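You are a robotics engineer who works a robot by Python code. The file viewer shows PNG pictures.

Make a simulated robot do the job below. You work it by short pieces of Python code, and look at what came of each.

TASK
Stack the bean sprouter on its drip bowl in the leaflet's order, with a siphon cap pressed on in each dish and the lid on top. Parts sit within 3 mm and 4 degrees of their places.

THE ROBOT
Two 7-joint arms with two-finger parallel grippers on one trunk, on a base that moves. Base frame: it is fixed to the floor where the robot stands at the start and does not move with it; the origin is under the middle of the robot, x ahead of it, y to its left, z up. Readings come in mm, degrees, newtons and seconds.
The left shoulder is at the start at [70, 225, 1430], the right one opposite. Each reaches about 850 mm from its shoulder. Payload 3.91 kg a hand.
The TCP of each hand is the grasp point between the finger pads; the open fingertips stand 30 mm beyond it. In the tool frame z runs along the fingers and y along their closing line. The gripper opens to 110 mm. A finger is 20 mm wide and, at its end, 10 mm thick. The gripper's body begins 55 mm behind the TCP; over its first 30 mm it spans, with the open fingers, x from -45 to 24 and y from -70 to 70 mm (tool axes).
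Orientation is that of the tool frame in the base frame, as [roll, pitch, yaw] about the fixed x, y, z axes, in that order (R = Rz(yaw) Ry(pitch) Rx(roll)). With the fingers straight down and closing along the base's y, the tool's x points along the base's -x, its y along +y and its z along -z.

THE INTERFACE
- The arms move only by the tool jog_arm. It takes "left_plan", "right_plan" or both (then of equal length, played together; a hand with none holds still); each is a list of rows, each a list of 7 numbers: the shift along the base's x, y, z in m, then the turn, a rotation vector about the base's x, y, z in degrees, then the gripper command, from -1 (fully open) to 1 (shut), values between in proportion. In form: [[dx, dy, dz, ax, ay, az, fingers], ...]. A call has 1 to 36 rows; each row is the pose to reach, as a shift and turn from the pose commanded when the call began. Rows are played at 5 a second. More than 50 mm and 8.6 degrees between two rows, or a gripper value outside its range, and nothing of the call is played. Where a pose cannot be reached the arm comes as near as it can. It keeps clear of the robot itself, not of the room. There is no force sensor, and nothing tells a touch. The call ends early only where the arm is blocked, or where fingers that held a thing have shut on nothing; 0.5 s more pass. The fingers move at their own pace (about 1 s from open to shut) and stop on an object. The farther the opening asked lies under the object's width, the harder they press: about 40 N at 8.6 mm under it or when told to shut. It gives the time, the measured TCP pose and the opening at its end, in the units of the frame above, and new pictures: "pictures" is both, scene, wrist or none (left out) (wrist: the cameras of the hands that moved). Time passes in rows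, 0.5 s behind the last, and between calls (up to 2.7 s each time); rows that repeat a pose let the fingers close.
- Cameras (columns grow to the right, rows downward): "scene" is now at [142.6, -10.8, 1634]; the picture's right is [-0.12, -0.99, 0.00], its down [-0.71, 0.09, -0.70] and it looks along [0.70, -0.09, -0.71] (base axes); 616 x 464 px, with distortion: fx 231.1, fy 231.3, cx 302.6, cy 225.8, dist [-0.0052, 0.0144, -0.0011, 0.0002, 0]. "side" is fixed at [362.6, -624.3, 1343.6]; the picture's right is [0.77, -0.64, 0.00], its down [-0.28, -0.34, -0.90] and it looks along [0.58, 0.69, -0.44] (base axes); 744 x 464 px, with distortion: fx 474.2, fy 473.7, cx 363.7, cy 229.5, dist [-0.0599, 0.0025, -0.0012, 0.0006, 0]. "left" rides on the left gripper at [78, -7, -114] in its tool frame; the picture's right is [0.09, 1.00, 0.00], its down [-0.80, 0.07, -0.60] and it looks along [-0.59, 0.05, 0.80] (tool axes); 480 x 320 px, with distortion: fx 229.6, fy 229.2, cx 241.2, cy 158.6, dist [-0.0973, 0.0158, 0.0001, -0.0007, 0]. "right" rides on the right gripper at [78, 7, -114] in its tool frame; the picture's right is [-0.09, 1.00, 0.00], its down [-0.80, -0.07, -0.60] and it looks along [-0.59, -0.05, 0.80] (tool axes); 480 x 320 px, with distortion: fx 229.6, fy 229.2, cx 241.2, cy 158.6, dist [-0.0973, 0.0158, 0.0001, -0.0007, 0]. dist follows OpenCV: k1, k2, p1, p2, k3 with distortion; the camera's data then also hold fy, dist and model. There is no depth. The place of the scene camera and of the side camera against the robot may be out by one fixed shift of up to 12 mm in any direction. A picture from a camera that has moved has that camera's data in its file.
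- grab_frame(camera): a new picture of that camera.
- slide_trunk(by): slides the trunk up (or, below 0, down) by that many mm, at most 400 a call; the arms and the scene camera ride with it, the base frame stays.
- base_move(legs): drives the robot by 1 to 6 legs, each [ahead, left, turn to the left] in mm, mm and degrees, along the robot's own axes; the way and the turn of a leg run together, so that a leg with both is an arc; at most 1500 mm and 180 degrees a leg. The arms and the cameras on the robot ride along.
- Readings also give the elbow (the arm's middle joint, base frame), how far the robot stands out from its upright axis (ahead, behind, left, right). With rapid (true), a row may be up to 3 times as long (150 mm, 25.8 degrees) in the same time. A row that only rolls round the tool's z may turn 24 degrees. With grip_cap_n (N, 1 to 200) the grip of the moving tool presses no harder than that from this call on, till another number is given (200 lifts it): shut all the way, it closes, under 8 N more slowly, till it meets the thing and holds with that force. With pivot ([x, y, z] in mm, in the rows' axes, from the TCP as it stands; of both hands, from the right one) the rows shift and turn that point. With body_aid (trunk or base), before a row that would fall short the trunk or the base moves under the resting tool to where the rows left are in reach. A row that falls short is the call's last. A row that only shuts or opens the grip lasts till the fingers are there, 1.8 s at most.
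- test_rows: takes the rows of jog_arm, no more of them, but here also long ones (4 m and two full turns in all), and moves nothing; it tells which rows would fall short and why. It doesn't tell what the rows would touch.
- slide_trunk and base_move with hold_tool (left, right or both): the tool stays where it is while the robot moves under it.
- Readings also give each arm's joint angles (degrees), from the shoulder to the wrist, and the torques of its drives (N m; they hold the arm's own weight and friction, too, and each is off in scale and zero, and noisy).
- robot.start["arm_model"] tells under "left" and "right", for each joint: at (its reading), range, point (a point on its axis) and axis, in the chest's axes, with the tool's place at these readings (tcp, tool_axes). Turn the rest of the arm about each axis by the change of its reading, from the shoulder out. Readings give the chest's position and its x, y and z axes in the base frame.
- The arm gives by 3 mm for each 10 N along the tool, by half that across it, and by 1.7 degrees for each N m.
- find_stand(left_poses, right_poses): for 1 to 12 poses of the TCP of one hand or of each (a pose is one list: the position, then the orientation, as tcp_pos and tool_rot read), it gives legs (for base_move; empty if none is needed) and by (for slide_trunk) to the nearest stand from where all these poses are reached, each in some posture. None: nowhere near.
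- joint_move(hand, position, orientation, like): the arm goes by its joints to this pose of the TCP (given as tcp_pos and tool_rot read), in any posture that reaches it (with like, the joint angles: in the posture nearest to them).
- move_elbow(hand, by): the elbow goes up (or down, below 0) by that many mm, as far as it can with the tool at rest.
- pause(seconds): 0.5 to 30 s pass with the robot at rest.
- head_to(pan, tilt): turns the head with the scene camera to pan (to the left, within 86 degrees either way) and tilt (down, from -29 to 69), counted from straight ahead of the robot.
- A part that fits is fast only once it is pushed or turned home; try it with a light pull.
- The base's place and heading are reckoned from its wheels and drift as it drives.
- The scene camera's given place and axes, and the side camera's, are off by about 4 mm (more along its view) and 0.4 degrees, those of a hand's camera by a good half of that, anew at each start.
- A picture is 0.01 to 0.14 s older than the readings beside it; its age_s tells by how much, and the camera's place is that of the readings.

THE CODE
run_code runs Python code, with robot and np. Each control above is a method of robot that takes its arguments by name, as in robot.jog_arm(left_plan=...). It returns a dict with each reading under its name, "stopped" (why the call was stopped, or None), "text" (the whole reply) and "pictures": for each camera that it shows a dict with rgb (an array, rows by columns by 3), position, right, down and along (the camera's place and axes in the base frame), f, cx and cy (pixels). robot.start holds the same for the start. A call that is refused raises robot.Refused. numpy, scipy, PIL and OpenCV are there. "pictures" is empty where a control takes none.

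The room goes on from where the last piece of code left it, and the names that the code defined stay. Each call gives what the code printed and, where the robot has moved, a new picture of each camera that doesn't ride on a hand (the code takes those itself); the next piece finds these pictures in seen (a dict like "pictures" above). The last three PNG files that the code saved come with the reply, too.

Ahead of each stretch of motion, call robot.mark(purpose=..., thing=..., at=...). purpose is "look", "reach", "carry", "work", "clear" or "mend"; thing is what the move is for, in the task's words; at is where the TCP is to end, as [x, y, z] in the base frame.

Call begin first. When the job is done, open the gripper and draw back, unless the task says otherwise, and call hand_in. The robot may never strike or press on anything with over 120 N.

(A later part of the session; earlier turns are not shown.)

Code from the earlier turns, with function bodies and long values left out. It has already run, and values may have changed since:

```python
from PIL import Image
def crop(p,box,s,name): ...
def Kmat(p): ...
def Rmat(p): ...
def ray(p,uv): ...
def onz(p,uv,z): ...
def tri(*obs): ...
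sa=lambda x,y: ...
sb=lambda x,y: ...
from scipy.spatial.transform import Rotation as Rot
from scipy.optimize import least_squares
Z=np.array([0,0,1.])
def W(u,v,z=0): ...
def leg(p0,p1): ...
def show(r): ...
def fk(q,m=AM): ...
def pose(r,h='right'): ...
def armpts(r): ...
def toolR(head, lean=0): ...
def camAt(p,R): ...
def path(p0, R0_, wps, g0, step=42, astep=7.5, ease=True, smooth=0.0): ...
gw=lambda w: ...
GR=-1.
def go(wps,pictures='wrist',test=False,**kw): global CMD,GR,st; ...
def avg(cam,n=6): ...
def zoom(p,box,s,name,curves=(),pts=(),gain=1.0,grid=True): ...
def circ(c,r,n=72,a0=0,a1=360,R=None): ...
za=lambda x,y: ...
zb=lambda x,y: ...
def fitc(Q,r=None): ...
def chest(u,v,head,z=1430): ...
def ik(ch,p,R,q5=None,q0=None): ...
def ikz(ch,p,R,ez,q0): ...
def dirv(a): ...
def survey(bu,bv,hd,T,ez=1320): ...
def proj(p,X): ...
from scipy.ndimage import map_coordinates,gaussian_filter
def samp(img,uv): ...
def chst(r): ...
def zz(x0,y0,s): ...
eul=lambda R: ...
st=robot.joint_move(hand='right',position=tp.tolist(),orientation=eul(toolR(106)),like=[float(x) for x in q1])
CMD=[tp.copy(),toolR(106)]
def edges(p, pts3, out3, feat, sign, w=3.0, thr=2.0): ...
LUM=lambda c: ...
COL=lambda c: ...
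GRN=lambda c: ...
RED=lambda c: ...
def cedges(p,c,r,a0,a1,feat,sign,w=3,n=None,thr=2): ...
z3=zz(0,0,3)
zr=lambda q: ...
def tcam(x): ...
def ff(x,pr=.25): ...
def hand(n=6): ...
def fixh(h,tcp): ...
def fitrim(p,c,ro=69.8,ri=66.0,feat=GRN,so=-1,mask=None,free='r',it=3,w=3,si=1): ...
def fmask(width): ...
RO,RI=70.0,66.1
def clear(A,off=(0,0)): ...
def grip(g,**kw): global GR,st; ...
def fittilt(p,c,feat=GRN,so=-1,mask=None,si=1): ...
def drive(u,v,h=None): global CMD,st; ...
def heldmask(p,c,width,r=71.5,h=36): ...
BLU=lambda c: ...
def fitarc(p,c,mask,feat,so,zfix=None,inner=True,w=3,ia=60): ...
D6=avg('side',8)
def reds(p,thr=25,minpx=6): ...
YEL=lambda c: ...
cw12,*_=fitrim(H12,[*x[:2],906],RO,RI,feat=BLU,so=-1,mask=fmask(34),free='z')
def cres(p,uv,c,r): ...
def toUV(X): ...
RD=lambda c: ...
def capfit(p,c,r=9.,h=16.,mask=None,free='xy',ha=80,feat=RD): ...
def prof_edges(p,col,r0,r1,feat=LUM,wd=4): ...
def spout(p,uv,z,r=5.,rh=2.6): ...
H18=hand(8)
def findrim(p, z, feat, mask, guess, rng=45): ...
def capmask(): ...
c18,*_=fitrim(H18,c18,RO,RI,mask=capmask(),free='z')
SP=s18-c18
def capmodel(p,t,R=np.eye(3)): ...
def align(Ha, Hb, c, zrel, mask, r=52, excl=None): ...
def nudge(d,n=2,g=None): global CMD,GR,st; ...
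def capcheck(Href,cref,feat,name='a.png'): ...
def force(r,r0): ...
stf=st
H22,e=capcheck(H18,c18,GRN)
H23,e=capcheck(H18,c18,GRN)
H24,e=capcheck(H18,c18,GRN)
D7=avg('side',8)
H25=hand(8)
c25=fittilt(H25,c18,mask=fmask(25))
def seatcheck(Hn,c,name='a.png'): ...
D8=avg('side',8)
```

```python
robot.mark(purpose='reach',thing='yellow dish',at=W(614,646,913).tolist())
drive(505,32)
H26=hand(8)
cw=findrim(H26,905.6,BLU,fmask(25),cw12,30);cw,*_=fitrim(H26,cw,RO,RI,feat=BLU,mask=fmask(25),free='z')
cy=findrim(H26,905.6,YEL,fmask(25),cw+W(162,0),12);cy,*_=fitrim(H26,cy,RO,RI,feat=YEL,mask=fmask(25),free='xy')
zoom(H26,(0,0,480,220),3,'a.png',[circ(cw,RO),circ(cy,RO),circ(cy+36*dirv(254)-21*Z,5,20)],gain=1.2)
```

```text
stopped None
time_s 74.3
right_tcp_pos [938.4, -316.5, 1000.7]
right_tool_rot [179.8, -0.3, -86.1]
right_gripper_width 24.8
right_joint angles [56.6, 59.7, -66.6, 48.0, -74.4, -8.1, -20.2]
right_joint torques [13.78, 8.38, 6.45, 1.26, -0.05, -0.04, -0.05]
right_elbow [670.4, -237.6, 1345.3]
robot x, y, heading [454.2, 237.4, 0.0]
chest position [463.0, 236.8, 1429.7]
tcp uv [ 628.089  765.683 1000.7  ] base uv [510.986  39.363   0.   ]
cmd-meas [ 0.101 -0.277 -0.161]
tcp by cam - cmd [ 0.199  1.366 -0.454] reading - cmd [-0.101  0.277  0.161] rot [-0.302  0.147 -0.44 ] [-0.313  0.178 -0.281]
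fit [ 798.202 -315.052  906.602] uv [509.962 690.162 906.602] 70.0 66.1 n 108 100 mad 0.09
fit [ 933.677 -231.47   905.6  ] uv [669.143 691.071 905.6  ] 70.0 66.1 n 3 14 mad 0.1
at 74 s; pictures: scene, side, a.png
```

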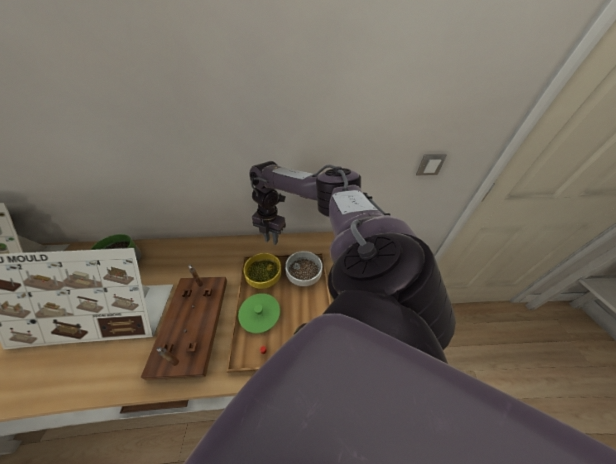

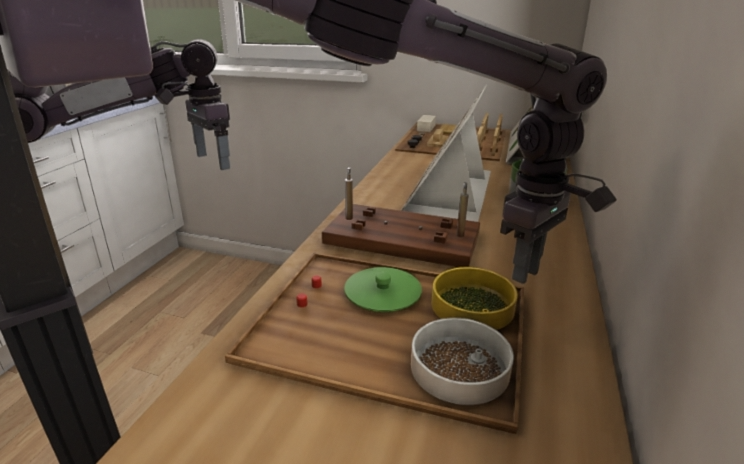

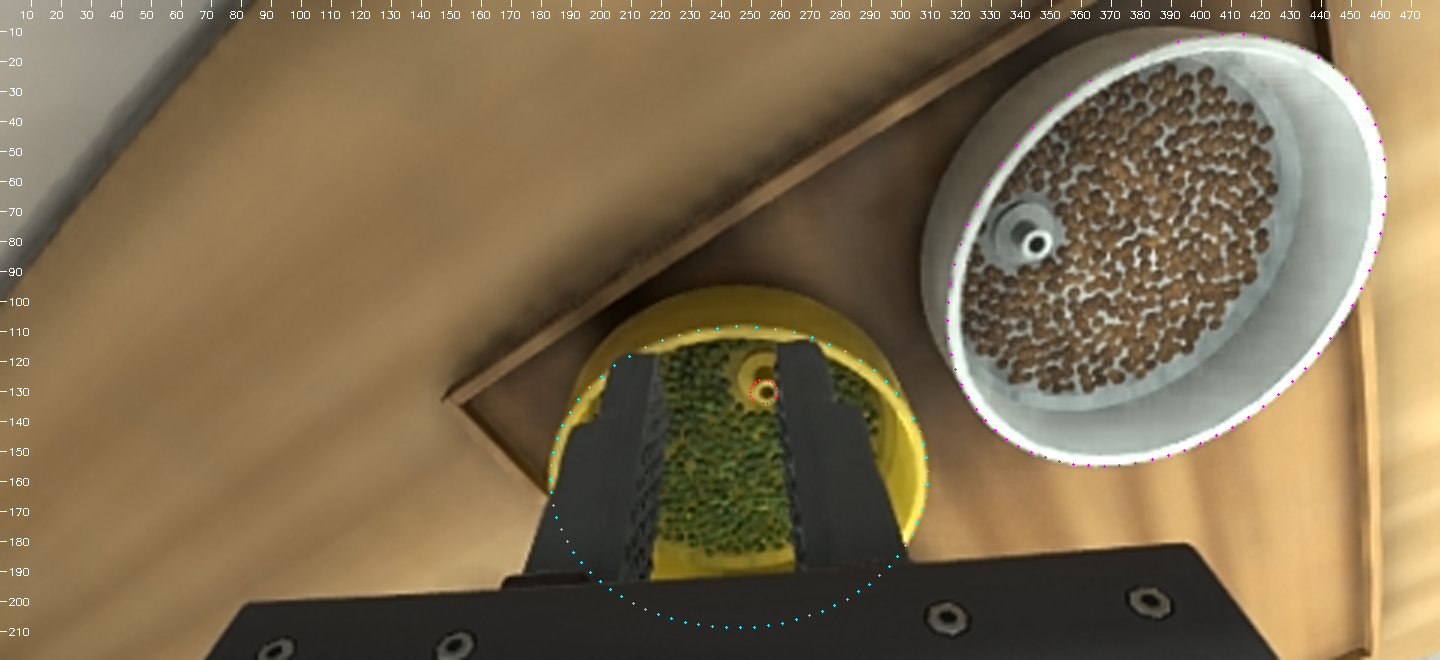

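```python
gp=cy+68.1*dirv(179)+46*Z
go([(gp,toolR(89),gw(25))],step=34);show(st)
H27=hand(8);cy=fittilt(H27,cy,feat=YEL,mask=fmask(25))
s,_=spout(H27,proj(H27,cy+36*dirv(254)-21*Z),cy[2]-21);s-=cy;print('spout',np.linalg.norm(s[:2]),np.degrees(np.arctan2(s[1],s[0]))%360)
zoom(H27,(0,0,480,220),3,'a.png',[circ(cw,RO),circ(cy,RO),circ(cy+s,5,20)],gain=1.2)
```

```text
stopped None
time_s 76.4
right_tcp_pos [865.2, -230.9, 948.7]
right_tool_rot [-180.0, -0.3, -91.3]
right_gripper_width 24.8
right_joint angles [38.7, 69.8, -64.2, 79.6, -64.0, -11.6, 4.5]
right_joint torques [11.13, 9.39, 7.57, 1.29, -0.18, -0.08, -0.03]
right_elbow [609.0, -264.2, 1340.3]
robot x, y, heading [454.0, 237.3, 0.0]
chest position [459.8, 236.2, 1428.3]
tcp uv [611.373 654.3   948.7  ] base uv [510.764  39.342   0.   ]
tcp by cam - cmd [-0.074 -1.331 -1.651] reading - cmd [-0.387 -0.619 -2.9  ] rot [-0.257  0.023 -0.443] [-0.3    0.006 -0.3  ]
fit [ 932.949 -231.499  905.896] uv [668.51  690.71  905.896] 70.0 66.1 n 85 91 mad 0.13
  with tilt [ 0.075  0.01  -0.227  0.214 -0.213] mad 0.06 in tool [ -2.009 -67.425  44.024]
spout [ 921.587 -265.689  884.896] 5.0 2.69 36 35 0.04
spout 36.028923919871644 251.61802353553054
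at 76 s; pictures: scene, side, a.png
```

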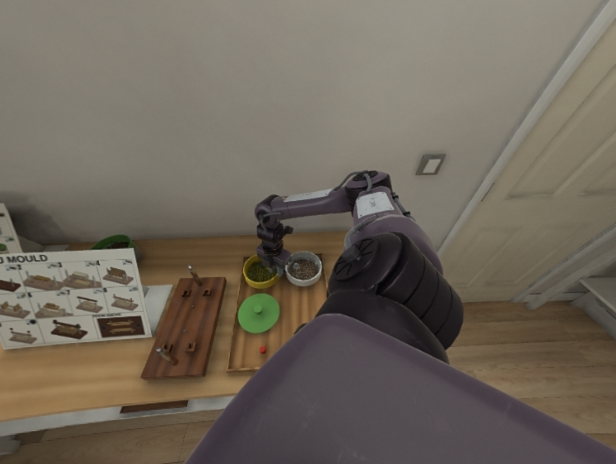

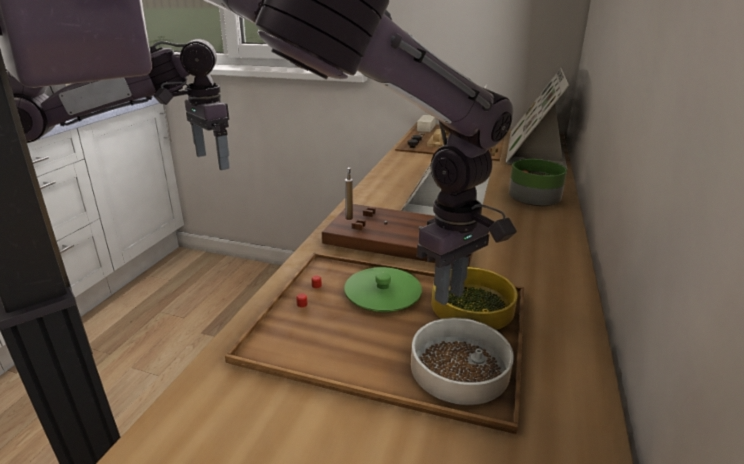

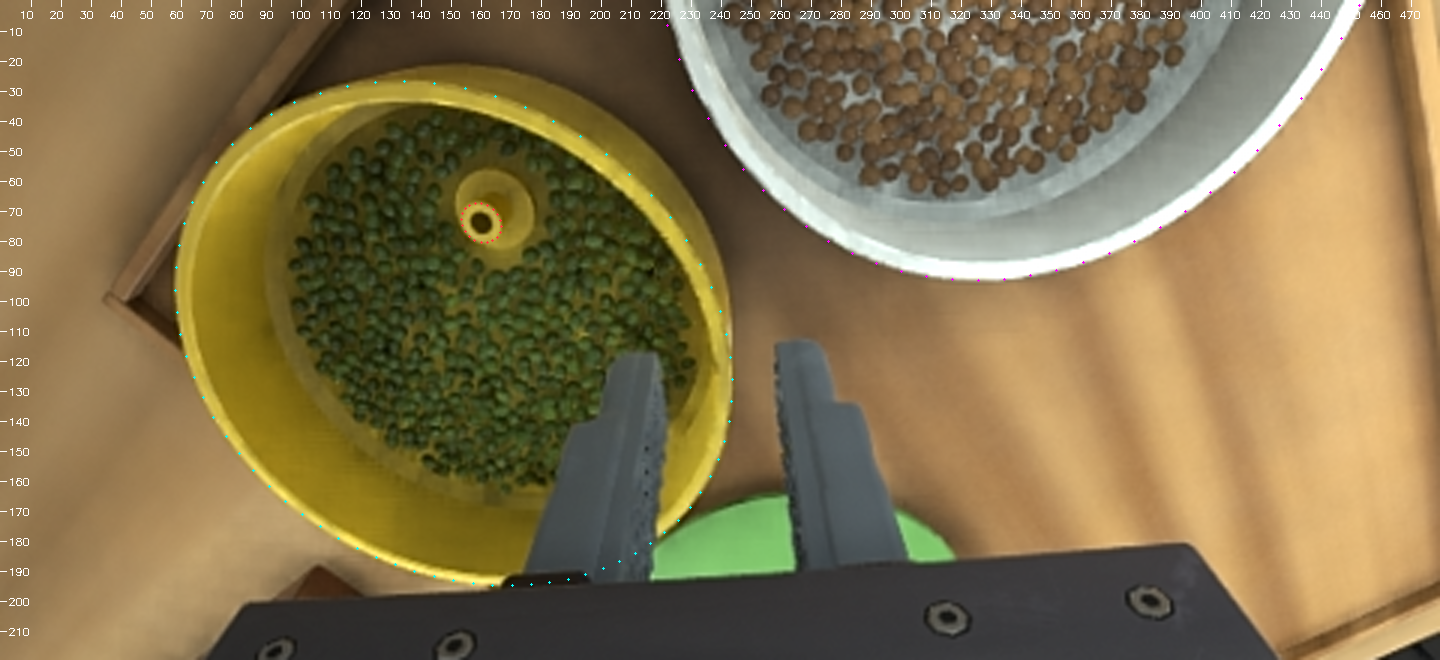

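```python
DT=np.array([-1.0,-68.1,8.])
d=cy-(H27['pt']+H27['Rt']@DT)
go([(CMD[0]+d,CMD[1],gw(25))],step=18)
H28=hand(4);c28=fittilt(H28,cy,feat=YEL,mask=fmask(25));e=H28['Rt'].T@(c28-H28['pt'])-DT
assert np.abs(e).max()<3,e
grip(1.)
assert 2<st['right_gripper_width']<7
robot.mark(purpose='carry',thing='yellow dish',at=W(1204,756,988).tolist())
go([(CMD[0]+[0,0,72],toolR(89),1.),(W(592,756,1017),toolR(88),1.)],step=34,smooth=.8);show(st)
H29=hand();c29=fittilt(H29,H29['pt']+H29['Rt']@DT,feat=YEL,mask=fmask(3))
zoom(H29,(0,0,480,220),3,'a.png',[circ(c29,RO),circ(c29,RI)]);print('clear at B',clear(armpts(st)+[630,0,0]))
```

```text
tcp by cam - cmd [-1.746  1.82  -0.108] reading - cmd [-1.223  1.818 -0.572] rot [-0.255 -0.055 -0.374] [-0.3    0.006 -0.2  ]
fit [ 931.631 -230.717  905.809] uv [667.806 689.348 905.809] 70.0 66.1 n 61 87 mad 0.15
  with tilt [ 0.211 -0.001 -0.251  0.261 -0.201] mad 0.09 in tool [  1.434 -68.499   9.733]
width 2.3 None
stopped None
time_s 80.7
right_tcp_pos [902.1, -326.5, 1014.9]
right_tool_rot [179.7, -0.5, -92.1]
right_gripper_width 2.3
right_joint angles [50.3, 67.8, -60.7, 59.2, -75.8, -8.3, -11.4]
right_joint torques [12.4, 10.06, 7.18, 1.64, 0.06, -0.1, 0.08]
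right_elbow [628.9, -258.8, 1354.0]
robot x, y, heading [454.0, 237.3, 0.0]
chest position [460.2, 235.7, 1428.3]
tcp uv [ 592.006  754.928 1014.9  ] base uv [510.764  39.342   0.   ]
tcp by cam - cmd [-1.333  1.359 -2.173] reading - cmd [-0.563  0.912 -2.1  ] rot [-0.463  0.292 -0.218] [-0.489  0.318 -0.101]
fit [ 972.743 -328.584 1002.367] uv [ 650.81   794.13  1002.367] 70.0 66.1 n 14 27 mad 0.88
  with tilt [-10.382  -0.85   13.785  -0.373   7.167] mad 0.21 in tool [ -0.337 -71.516  12.115]
clear at B 128.61070543089028
at 81 s; pictures: scene, side, a.png
```

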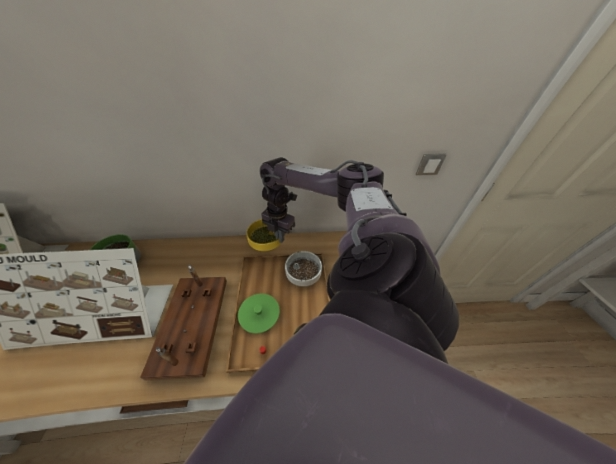

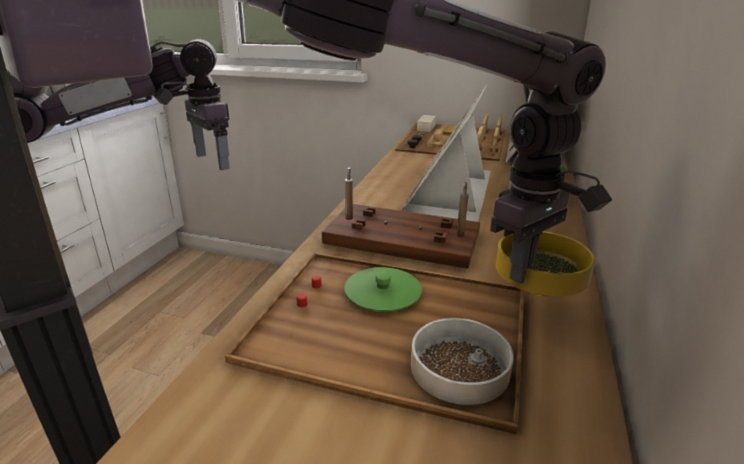

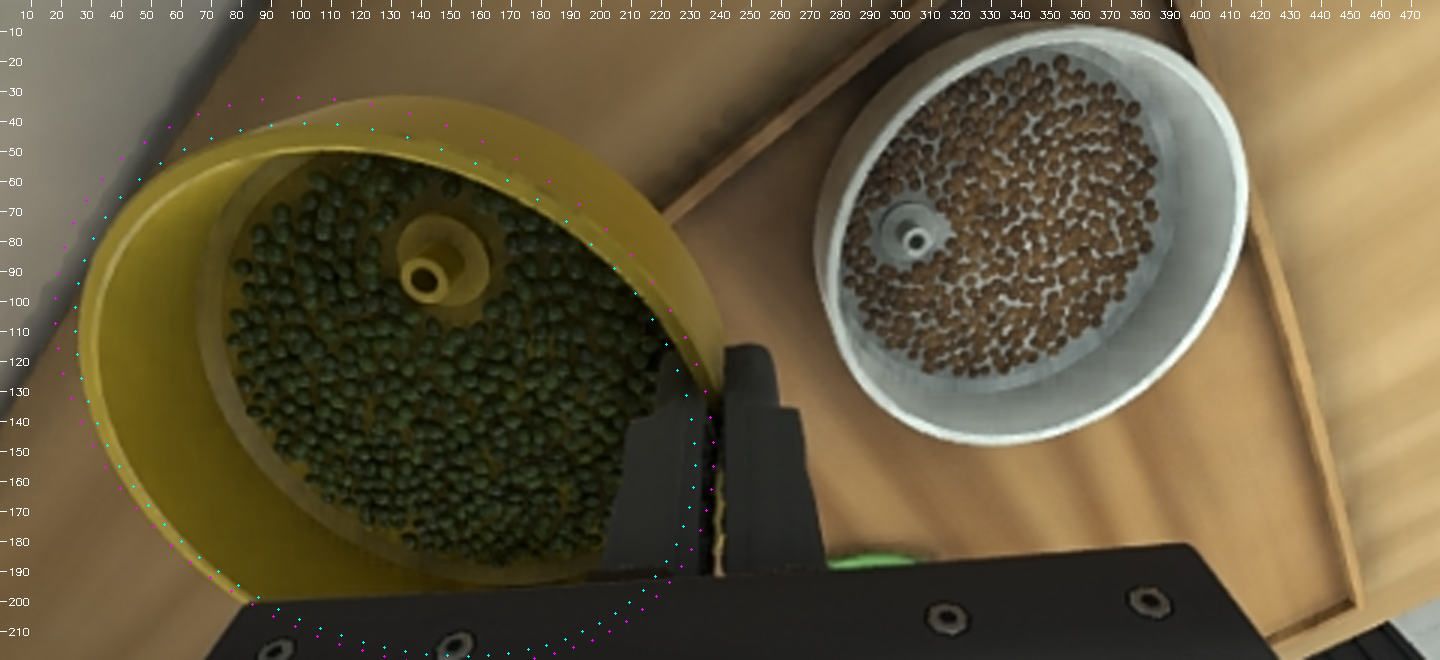

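```python
x,e=fitc(onz(H29,z3([(79,340),(120,200),(200,145),(130,510),(230,595)]),H29['pt'][2]-10));print(x,e)
c29=fittilt(H29,[*x[:2],H29['pt'][2]-10],feat=YEL,mask=fmask(3));c29=fittilt(H29,c29,feat=YEL,mask=fmask(3))
s,_=spout(H29,z3((423,279)),c29[2]-21);s-=c29;print('spout',np.linalg.norm(s[:2]),np.degrees(np.arctan2(s[1],s[0]))%360)
zoom(H29,(0,0,280,220),5,'a.png',[circ(c29,RO),circ(c29,RI),circ(c29-36*Z,RO)],gain=1.3)
D9=avg('side',8);cs,*_=fitrim(D9,c29+W(0,2,-3),RO,RI,feat=YEL,free='z',w=4,it=4,mask=lambda uv:uv[:,0]>542)
zoom(D9,(480,215,610,310),10,'b.png',[circ(cs,RO),circ(cs-36*Z,RO)],gain=1.4)
```

```text
[ 969.861 -324.75    69.508] 1.891678857010362
fit [ 969.426 -323.786 1003.634] uv [ 650.539  788.304 1003.634] 70.0 66.1 n 49 61 mad 0.1
  with tilt [-0.708 -0.121  1.391  0.249  0.66 ] mad 0.07 in tool [ -4.991 -68.01   10.827]
fit [ 969.426 -323.786 1003.634] uv [ 650.539  788.304 1003.634] 70.0 66.1 n 49 61 mad 0.1
  with tilt [-0.708 -0.121  1.391  0.249  0.66 ] mad 0.07 in tool [ -4.991 -68.01   10.827]
spout [ 960.288 -358.619  982.634] 4.99 2.82 36 36 0.06
spout 36.01126762911292 255.29992196866363
fit [ 972.622 -322.136 1001.334] uv [ 654.124  788.598 1001.334] 70.0 66.1 n 48 49 mad 0.13
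at 81 s; pictures: a.png, b.png
```

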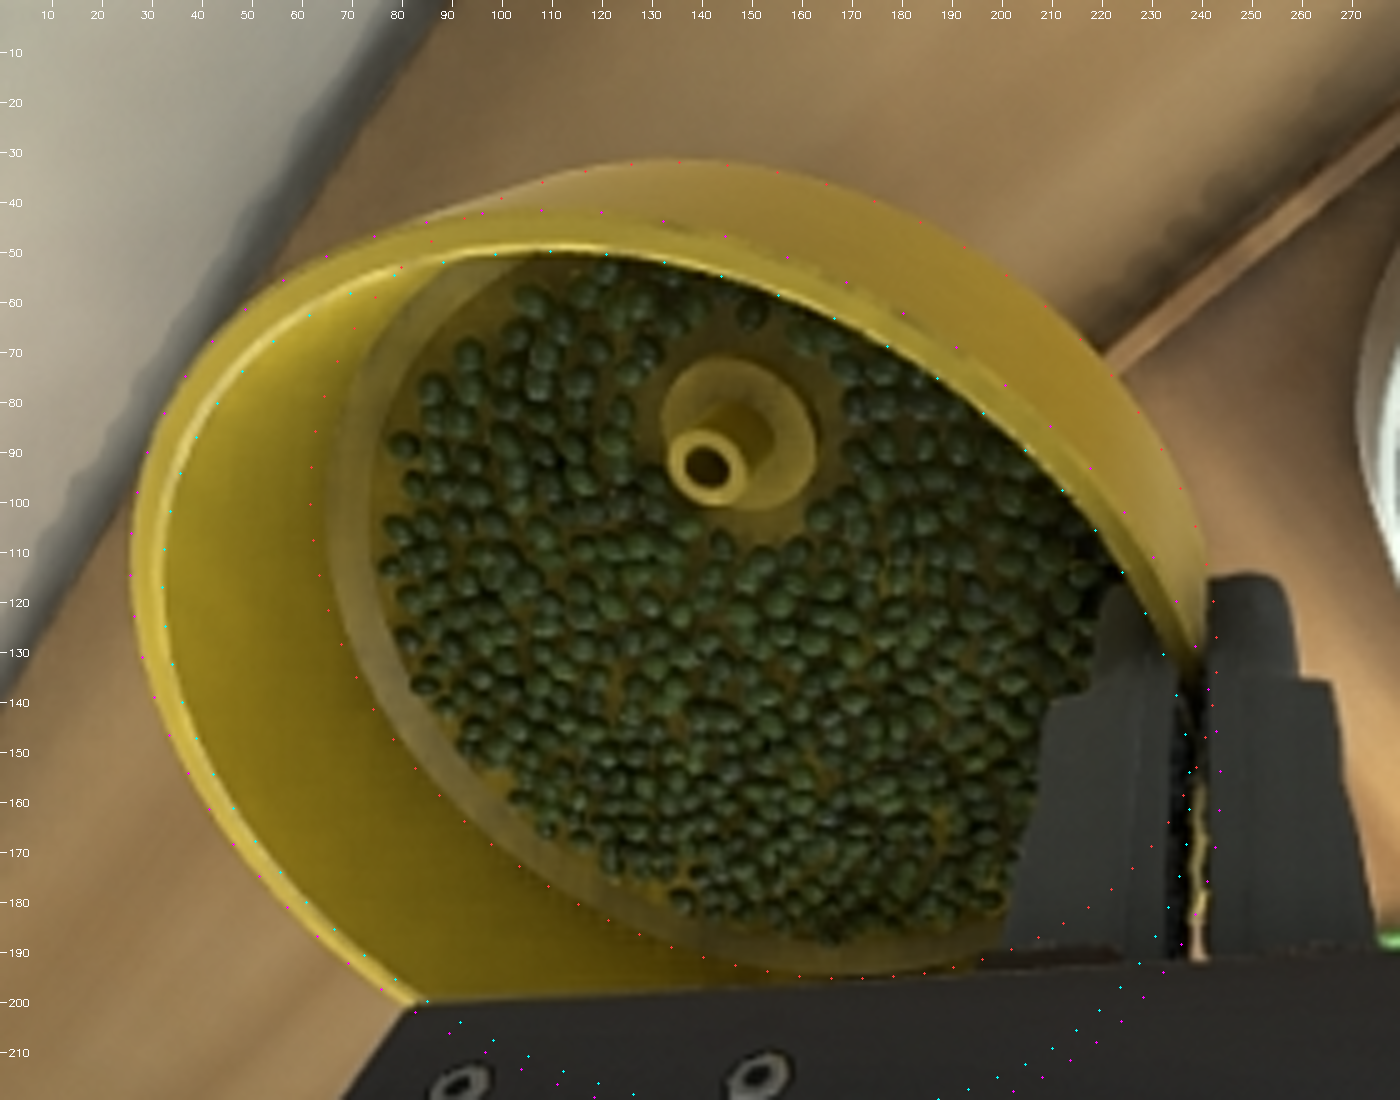

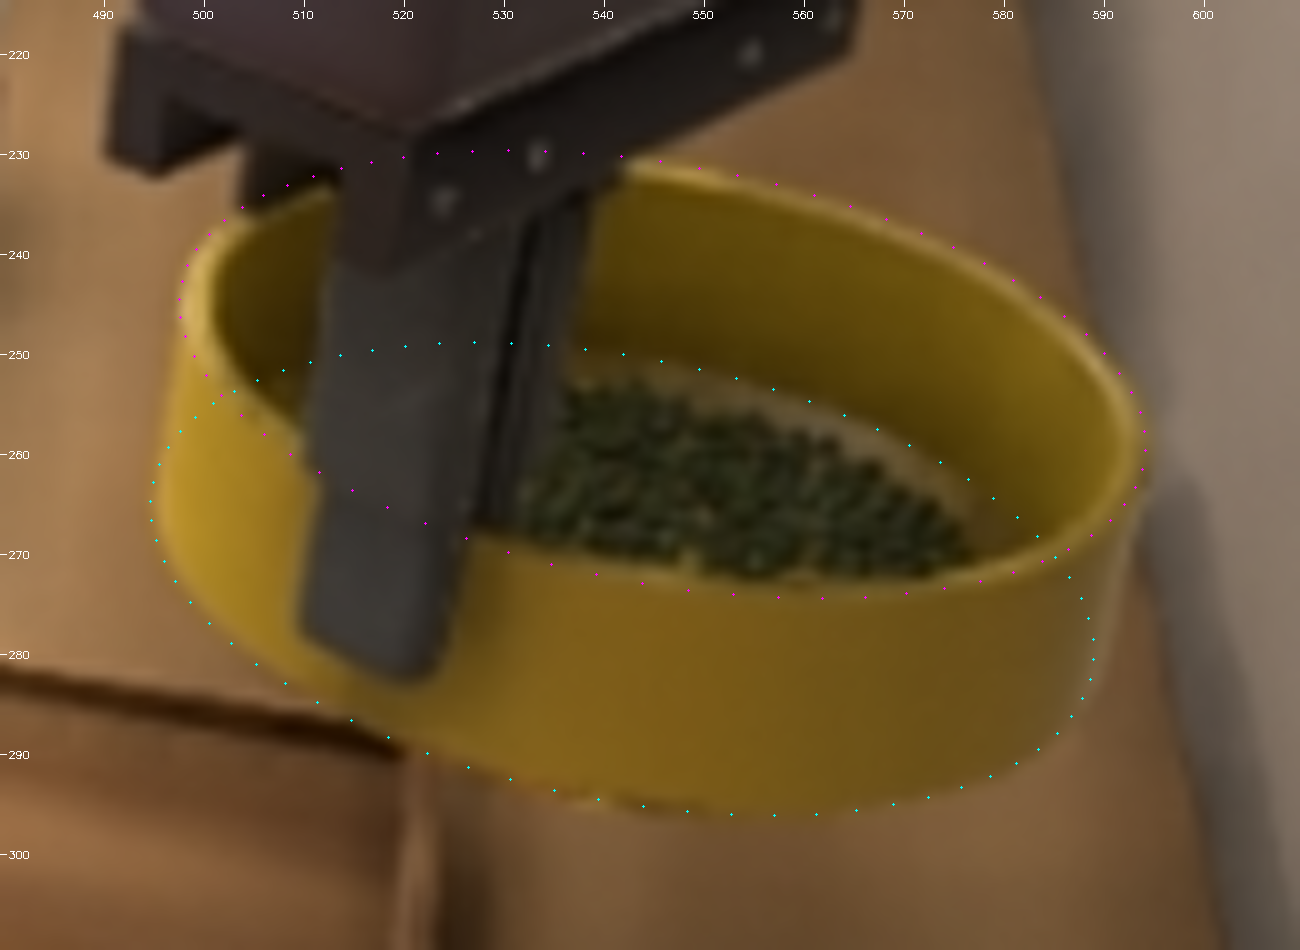

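```python
DT=H29['Rt'].T@(c29-H29['pt'])
drive(1142,40);print('clear',clear(armpts(st)))
H30=hand(8);c30=fittilt(H30,H30['pt']+H30['Rt']@DT,feat=YEL,mask=fmask(3))
m=heldmask(H30,c30,3)
cb=findrim(H30,943.8,GRN,m,W(1260,794),40);cb30,E=fitarc(H30,cb,m,GRN,-1)
print('stack - dish',cb30-c30,toUV(cb30-c30))
zoom(H30,(0,0,300,160),5,'a.png',[circ(c30-36*Z,RO),circ(cb30,RO),circ(cb30,RI)],pts=E[::5],gain=1.3)
D10=avg('side',8);zoom(D10,(490,110,585,215),9,'b.png',gain=1.6)
```

```text
stopped None
time_s 85.1
right_tcp_pos [1445.4, 18.7, 1014.8]
right_tool_rot [179.9, -0.1, -91.7]
right_gripper_width 2.3
right_joint angles [50.2, 67.9, -60.6, 59.1, -75.7, -8.0, -11.6]
right_joint torques [12.5, 9.69, 7.43, 1.5, 0.06, 0.0, -0.03]
right_elbow [1175.8, 86.0, 1356.6]
robot x, y, heading [997.3, 584.5, 0.1]
chest position [1001.4, 579.2, 1429.6]
tcp uv [1235.678  750.087 1014.8  ] base uv [1155.496   32.804    0.   ]
cmd-meas [ 1.383 -0.306  2.2  ]
clear 124.22956892783697
tcp by cam - cmd [-2.286 -0.275 -0.504] reading - cmd [-1.383  0.306 -2.2  ] rot [-0.056  0.173 -0.168] [-0.097  0.103  0.002]
fit [1512.072   20.772 1005.771] uv [1293.317  783.661 1005.771] 70.0 66.1 n 48 58 mad 0.12
  with tilt [-0.139 -0.087  0.729  0.56   0.376] mad 0.07 in tool [ -4.868 -67.484  10.518]
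arc fit [1485.356   -8.512  944.071] uv [1255.142  794.338  944.071] 68 70 mad 0.03
stack - dish [-26.716 -29.284 -61.699] [-38.175  10.677 -61.699]
at 85 s; pictures: scene, side, a.png, b.png
```

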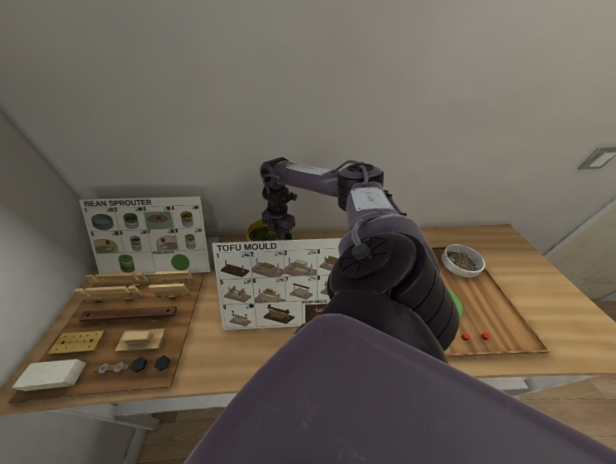

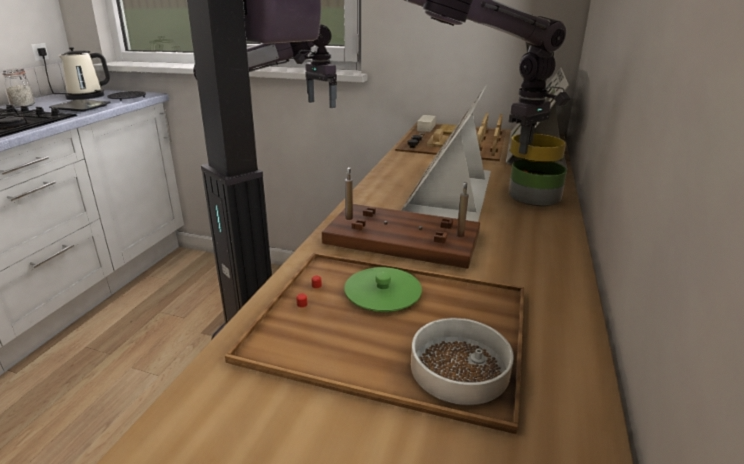

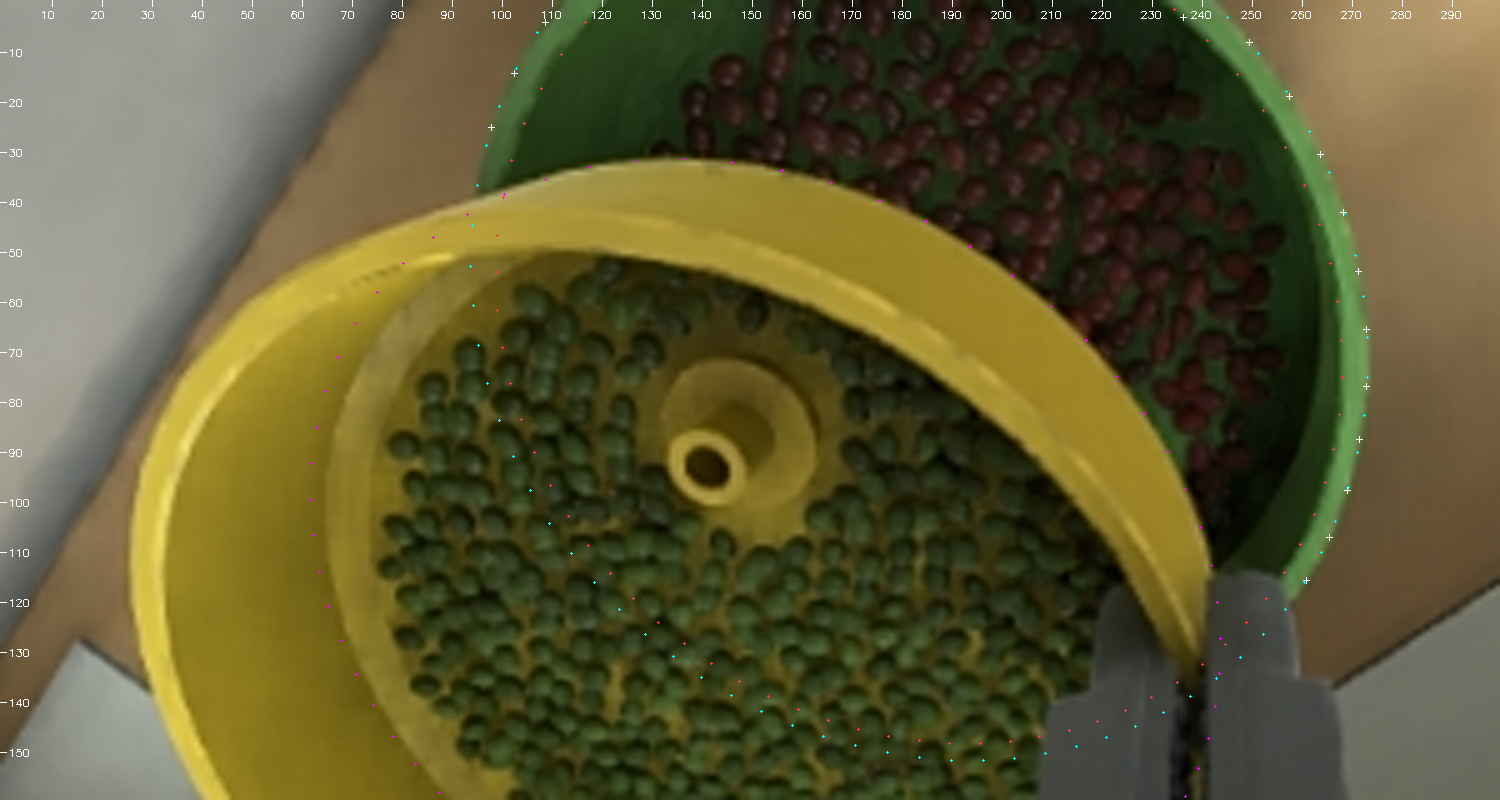

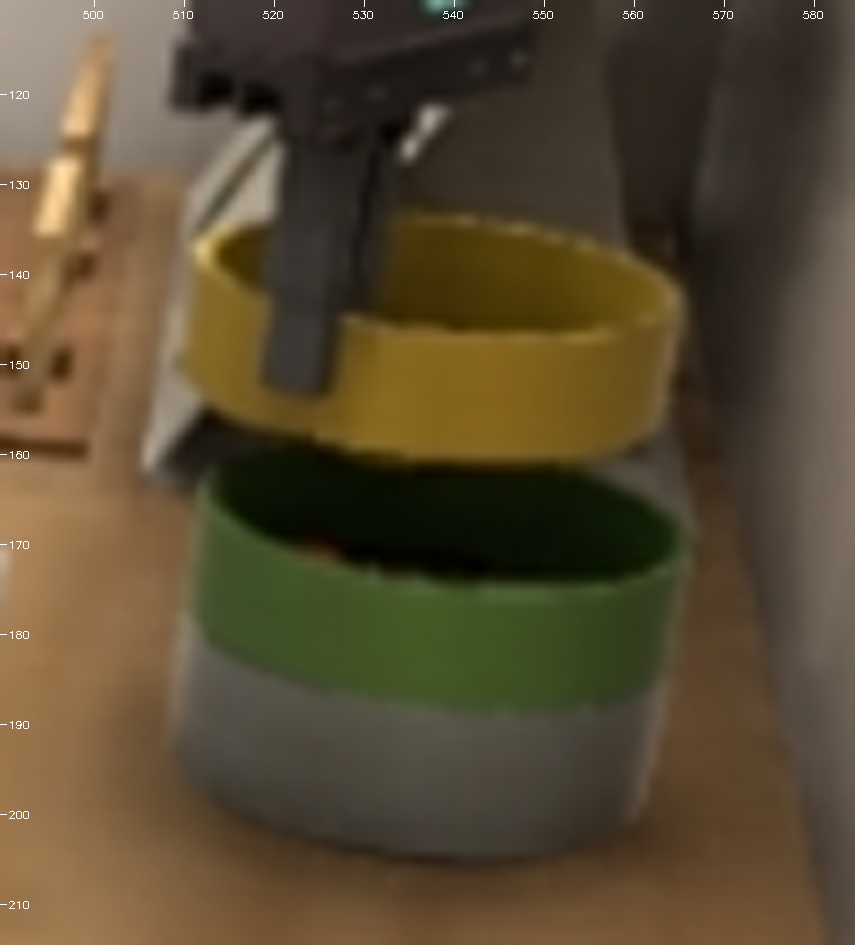

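```python
def yawfit(Ha,ca,ma,Hb,cb,mb,zrel=-34,r=55):
    g=np.array([(x,y,zrel) for x in np.arange(-r,r,.7) for y in np.arange(-r,r,.7) if x*x+y*y<r*r])
    def vis(H,c,m):
        G=g+c;uv=proj(H,G);o=H['position'];X=o+(G-o)*((c[2]-o[2])/(G[:,2]-o[2]))[:,None]
        return m(uv)&(uv[:,1]>4)&(uv[:,0]>4)&(np.linalg.norm((X-c)[:,:2],axis=1)<62)
    g=g[vis(Ha,ca,ma)&vis(Hb,cb,mb)]
    def F(H):
        l=np.log(LUM(H['rgbf'])+5);return gaussian_filter(l,.8)-gaussian_filter(l,5)
    a=map_coordinates(F(Ha),proj(Ha,g+ca).T[::-1],order=1);Fb=F(Hb);T=np.arange(-6,6,.2)
    cc=[np.corrcoef(a,map_coordinates(Fb,proj(Hb,Rot.from_euler('z',t,degrees=True).apply(g)+cb).T[::-1],order=1))[0,1] for t in T]
    print('yaw',T[np.argmax(cc)].round(1),np.max(cc).round(2));return T[np.argmax(cc)]
ang=lambda s:np.degrees(np.arctan2(s[1],s[0]))%360
aG=130.55+yawfit(H18,c18,capmask(),H30,cb30,m)
s,_=spout(H30,z3((423,279)),c30[2]-21);aY=ang(s-c30);dy=aG+120-aY;print(aG,aY,dy)
assert abs(dy)<8
def over(Hn,c,target,dy,**kw):
    Rz=Rot.from_euler('z',dy,degrees=True).as_matrix();d=target-(Hn['pt']+Rz@(c-Hn['pt']))
    go([(CMD[0]+d*[.8,.8,.4],Rz@CMD[1],GR),(CMD[0]+d,Rz@CMD[1],GR)],**kw)
over(H30,c30,cb30+48.5*Z,dy,step=15);show(st)
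def lowerfit(p,c,dzs,feat=COL):
    c=np.array(c,float);out=[]
    for dz in dzs:
        cc=c+dz*Z
        for w in(3,2,1.5):
            d=p['position']-cc;ac=np.degrees(np.arctan2(d[1],d[0]));e=cedges(p,cc,RO,ac-30,ac+30,feat,0,w,n=50,thr=1)
            f=least_squares(lambda x:cres(p,e,cc+[*x,0],RO),np.zeros(2),loss='cauchy',f_scale=.2);cc=cc+[*f.x,0]
        print(' lower edge',dz,cc-dz*Z,len(e),np.median(np.abs(f.fun)).round(2));out.append(cc-dz*Z)
    return out
H31=hand(8);c31=fittilt(H31,H31['pt']+H31['Rt']@DT,feat=YEL,mask=fmask(3))
own=lowerfit(H31,c31,[-36])[0];low=lowerfit(H31,cb30,[-36,-82]);print('stack - dish',cb30-c31,[l-own for l in low])
zoom(H31,(60,0,280,140),6,'a.png',[circ(c31-36*Z,RO),circ(cb30,RO),circ(cb30-36*Z,RO),circ(cb30-82*Z,RO)],gain=1.3)
D11=avg('side',8);zoom(D11,(490,110,585,215),9,'b.png',gain=1.6)
```

```text
yaw -0.6 0.66
spout [1503.428  -14.048  984.771] 4.96 2.82 36 36 0.06
129.95000000000002 256.05803256919717 -6.1080325691971495
stopped None
time_s 86.6
right_tcp_pos [1417.9, -4.5, 1002.2]
right_tool_rot [179.9, -0.2, -97.5]
right_gripper_width 2.3
right_joint angles [45.5, 71.2, -60.0, 59.8, -72.3, -5.2, -8.1]
right_joint torques [11.91, 10.74, 7.53, 1.15, -0.04, -0.18, -0.02]
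right_elbow [1156.9, 78.2, 1356.1]
robot x, y, heading [997.3, 584.5, 0.1]
chest position [999.1, 577.0, 1429.2]
tcp uv [1200.063  755.189 1002.2  ] base uv [1155.496   32.804    0.   ]
tcp by cam - cmd [-2.176 -0.53  -1.728] reading - cmd [-2.268 -0.815 -1.601] rot [-0.156  0.066  0.235] [-0.185  0.126  0.31 ]
fit [1485.358   -8.315  991.839] uv [1255.249  794.171  991.839] 70.0 66.1 n 48 57 mad 0.12
  with tilt [-0.102 -0.064  0.574  0.505  0.253] mad 0.08 in tool [ -4.846 -67.326  10.168]
 lower edge -36 [1485.611   -8.444  991.839] 50 0.04
 lower edge -36 [1486.141   -8.591  944.071] 50 0.21
 lower edge -82 [1486.584   -8.613  944.071] 50 0.05
stack - dish [ -0.002  -0.198 -47.768] [array([  0.529,  -0.147, -47.768]), array([  0.973,  -0.168, -47.768])]
at 87 s; pictures: scene, side, a.png, b.png
```

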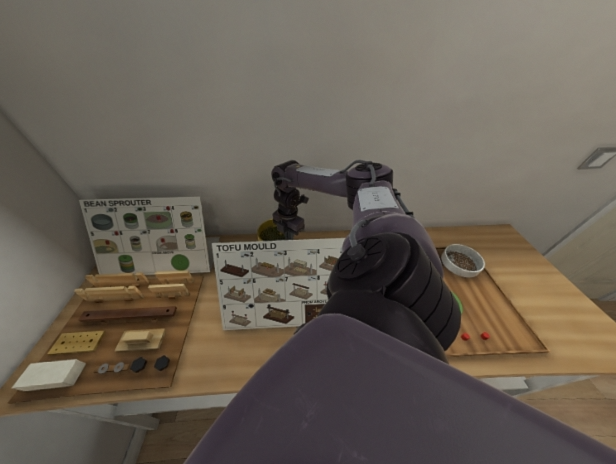

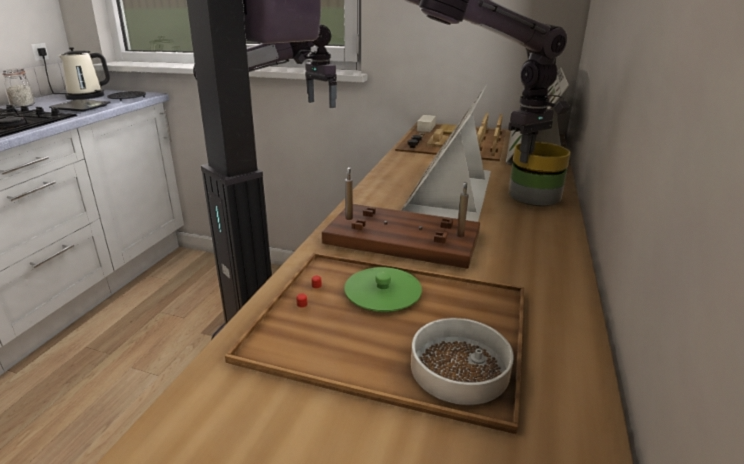

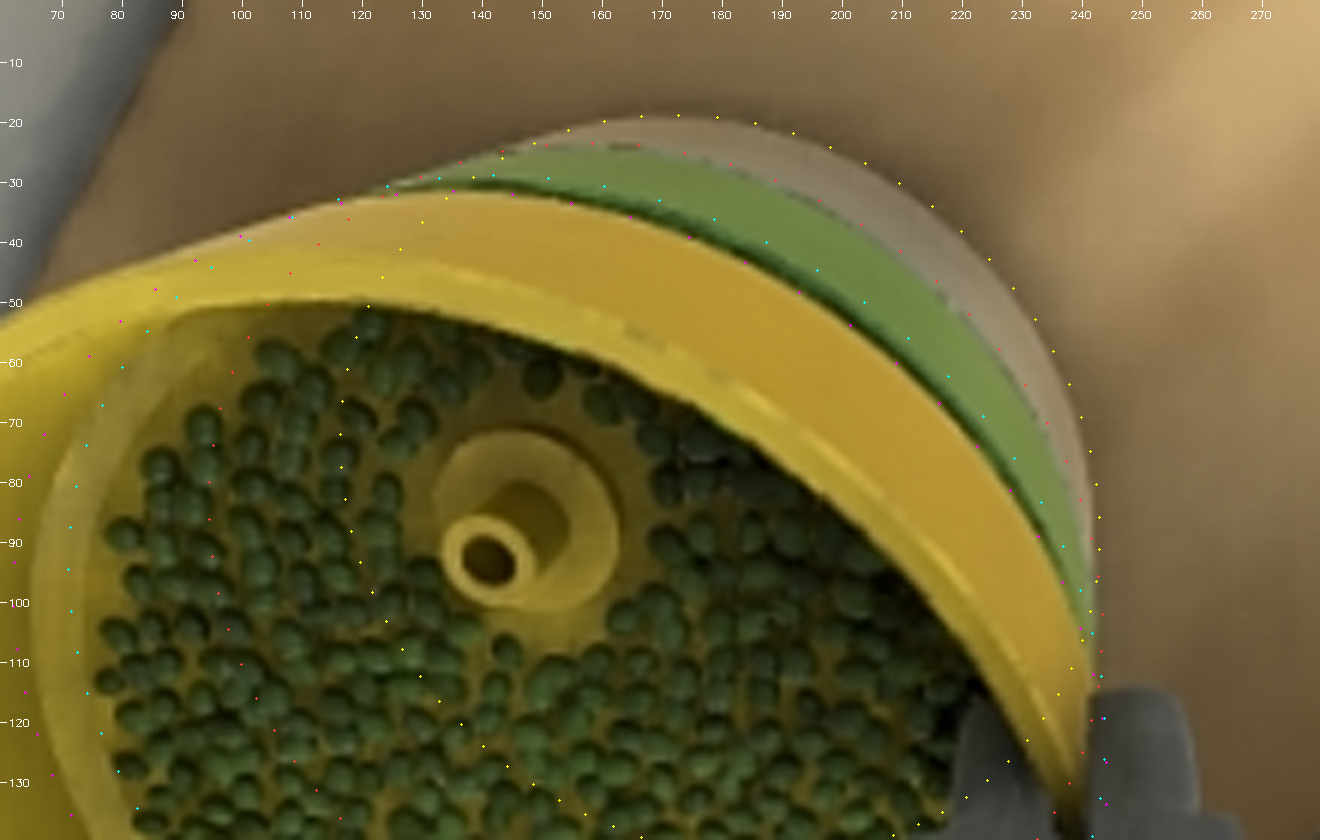

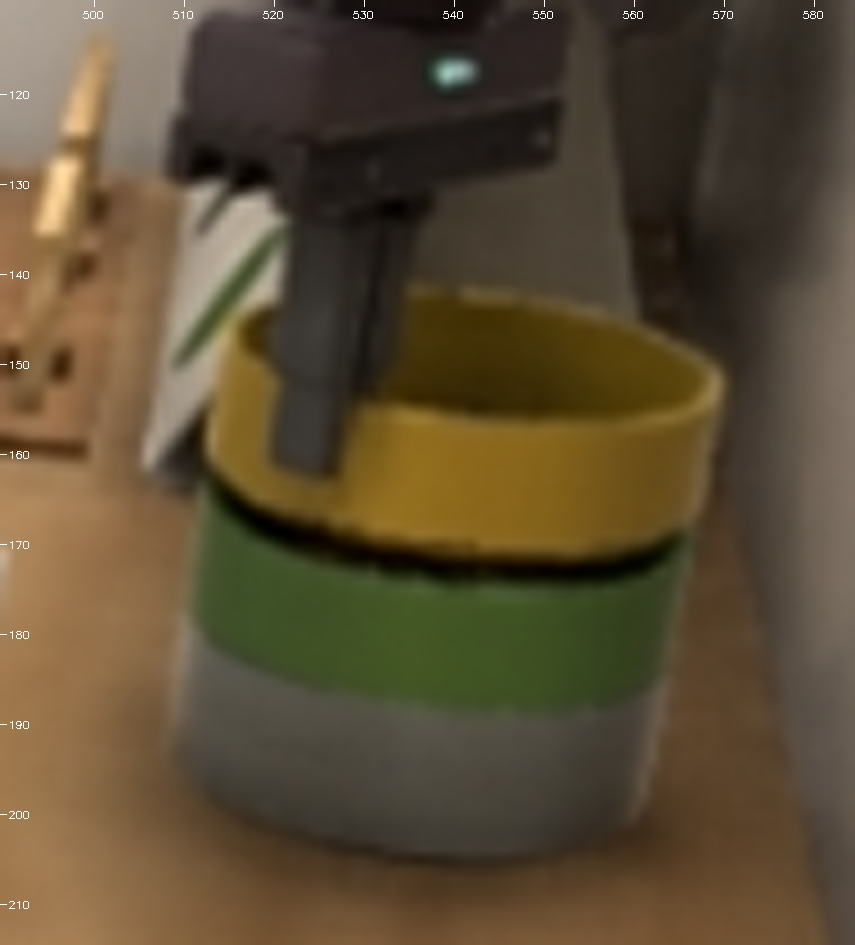

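```python
stf=st
nudge([.5,0,-12.6],4);print('F',force(st,stf))
H32=hand(8);c32=fittilt(H32,H32['pt']+H32['Rt']@DT,feat=YEL,mask=fmask(3));print('stack - dish',cb30-c32)
zoom(H32,(60,0,280,140),6,'a.png',[circ(c32-36*Z,RO),circ(c32-72*Z,RO),circ(c32-118*Z,RO)],gain=1.3)
D12=avg('side',8);zoom(D12,(490,110,585,215),9,'b.png',gain=1.6)
```

```text
tq [12.0, 10.87, 7.05, 0.87, -0.15, -0.19, -0.03] w 2.3
F [0.421 0.067 0.43 ]
tcp by cam - cmd [-3.672 -0.658 -0.031] reading - cmd [-2.268  0.685 -1.901] rot [-0.154  0.084  0.128] [-0.185  0.126  0.31 ]
fit [1484.322   -8.586  981.008] uv [1254.226  793.852  981.008] 70.0 66.1 n 48 55 mad 0.1
  with tilt [-0.186 -0.065  0.656  0.427  0.308] mad 0.06 in tool [ -4.823 -67.3    10.074]
stack - dish [  1.034   0.073 -36.937]
at 88 s; pictures: scene, side, a.png, b.png
```

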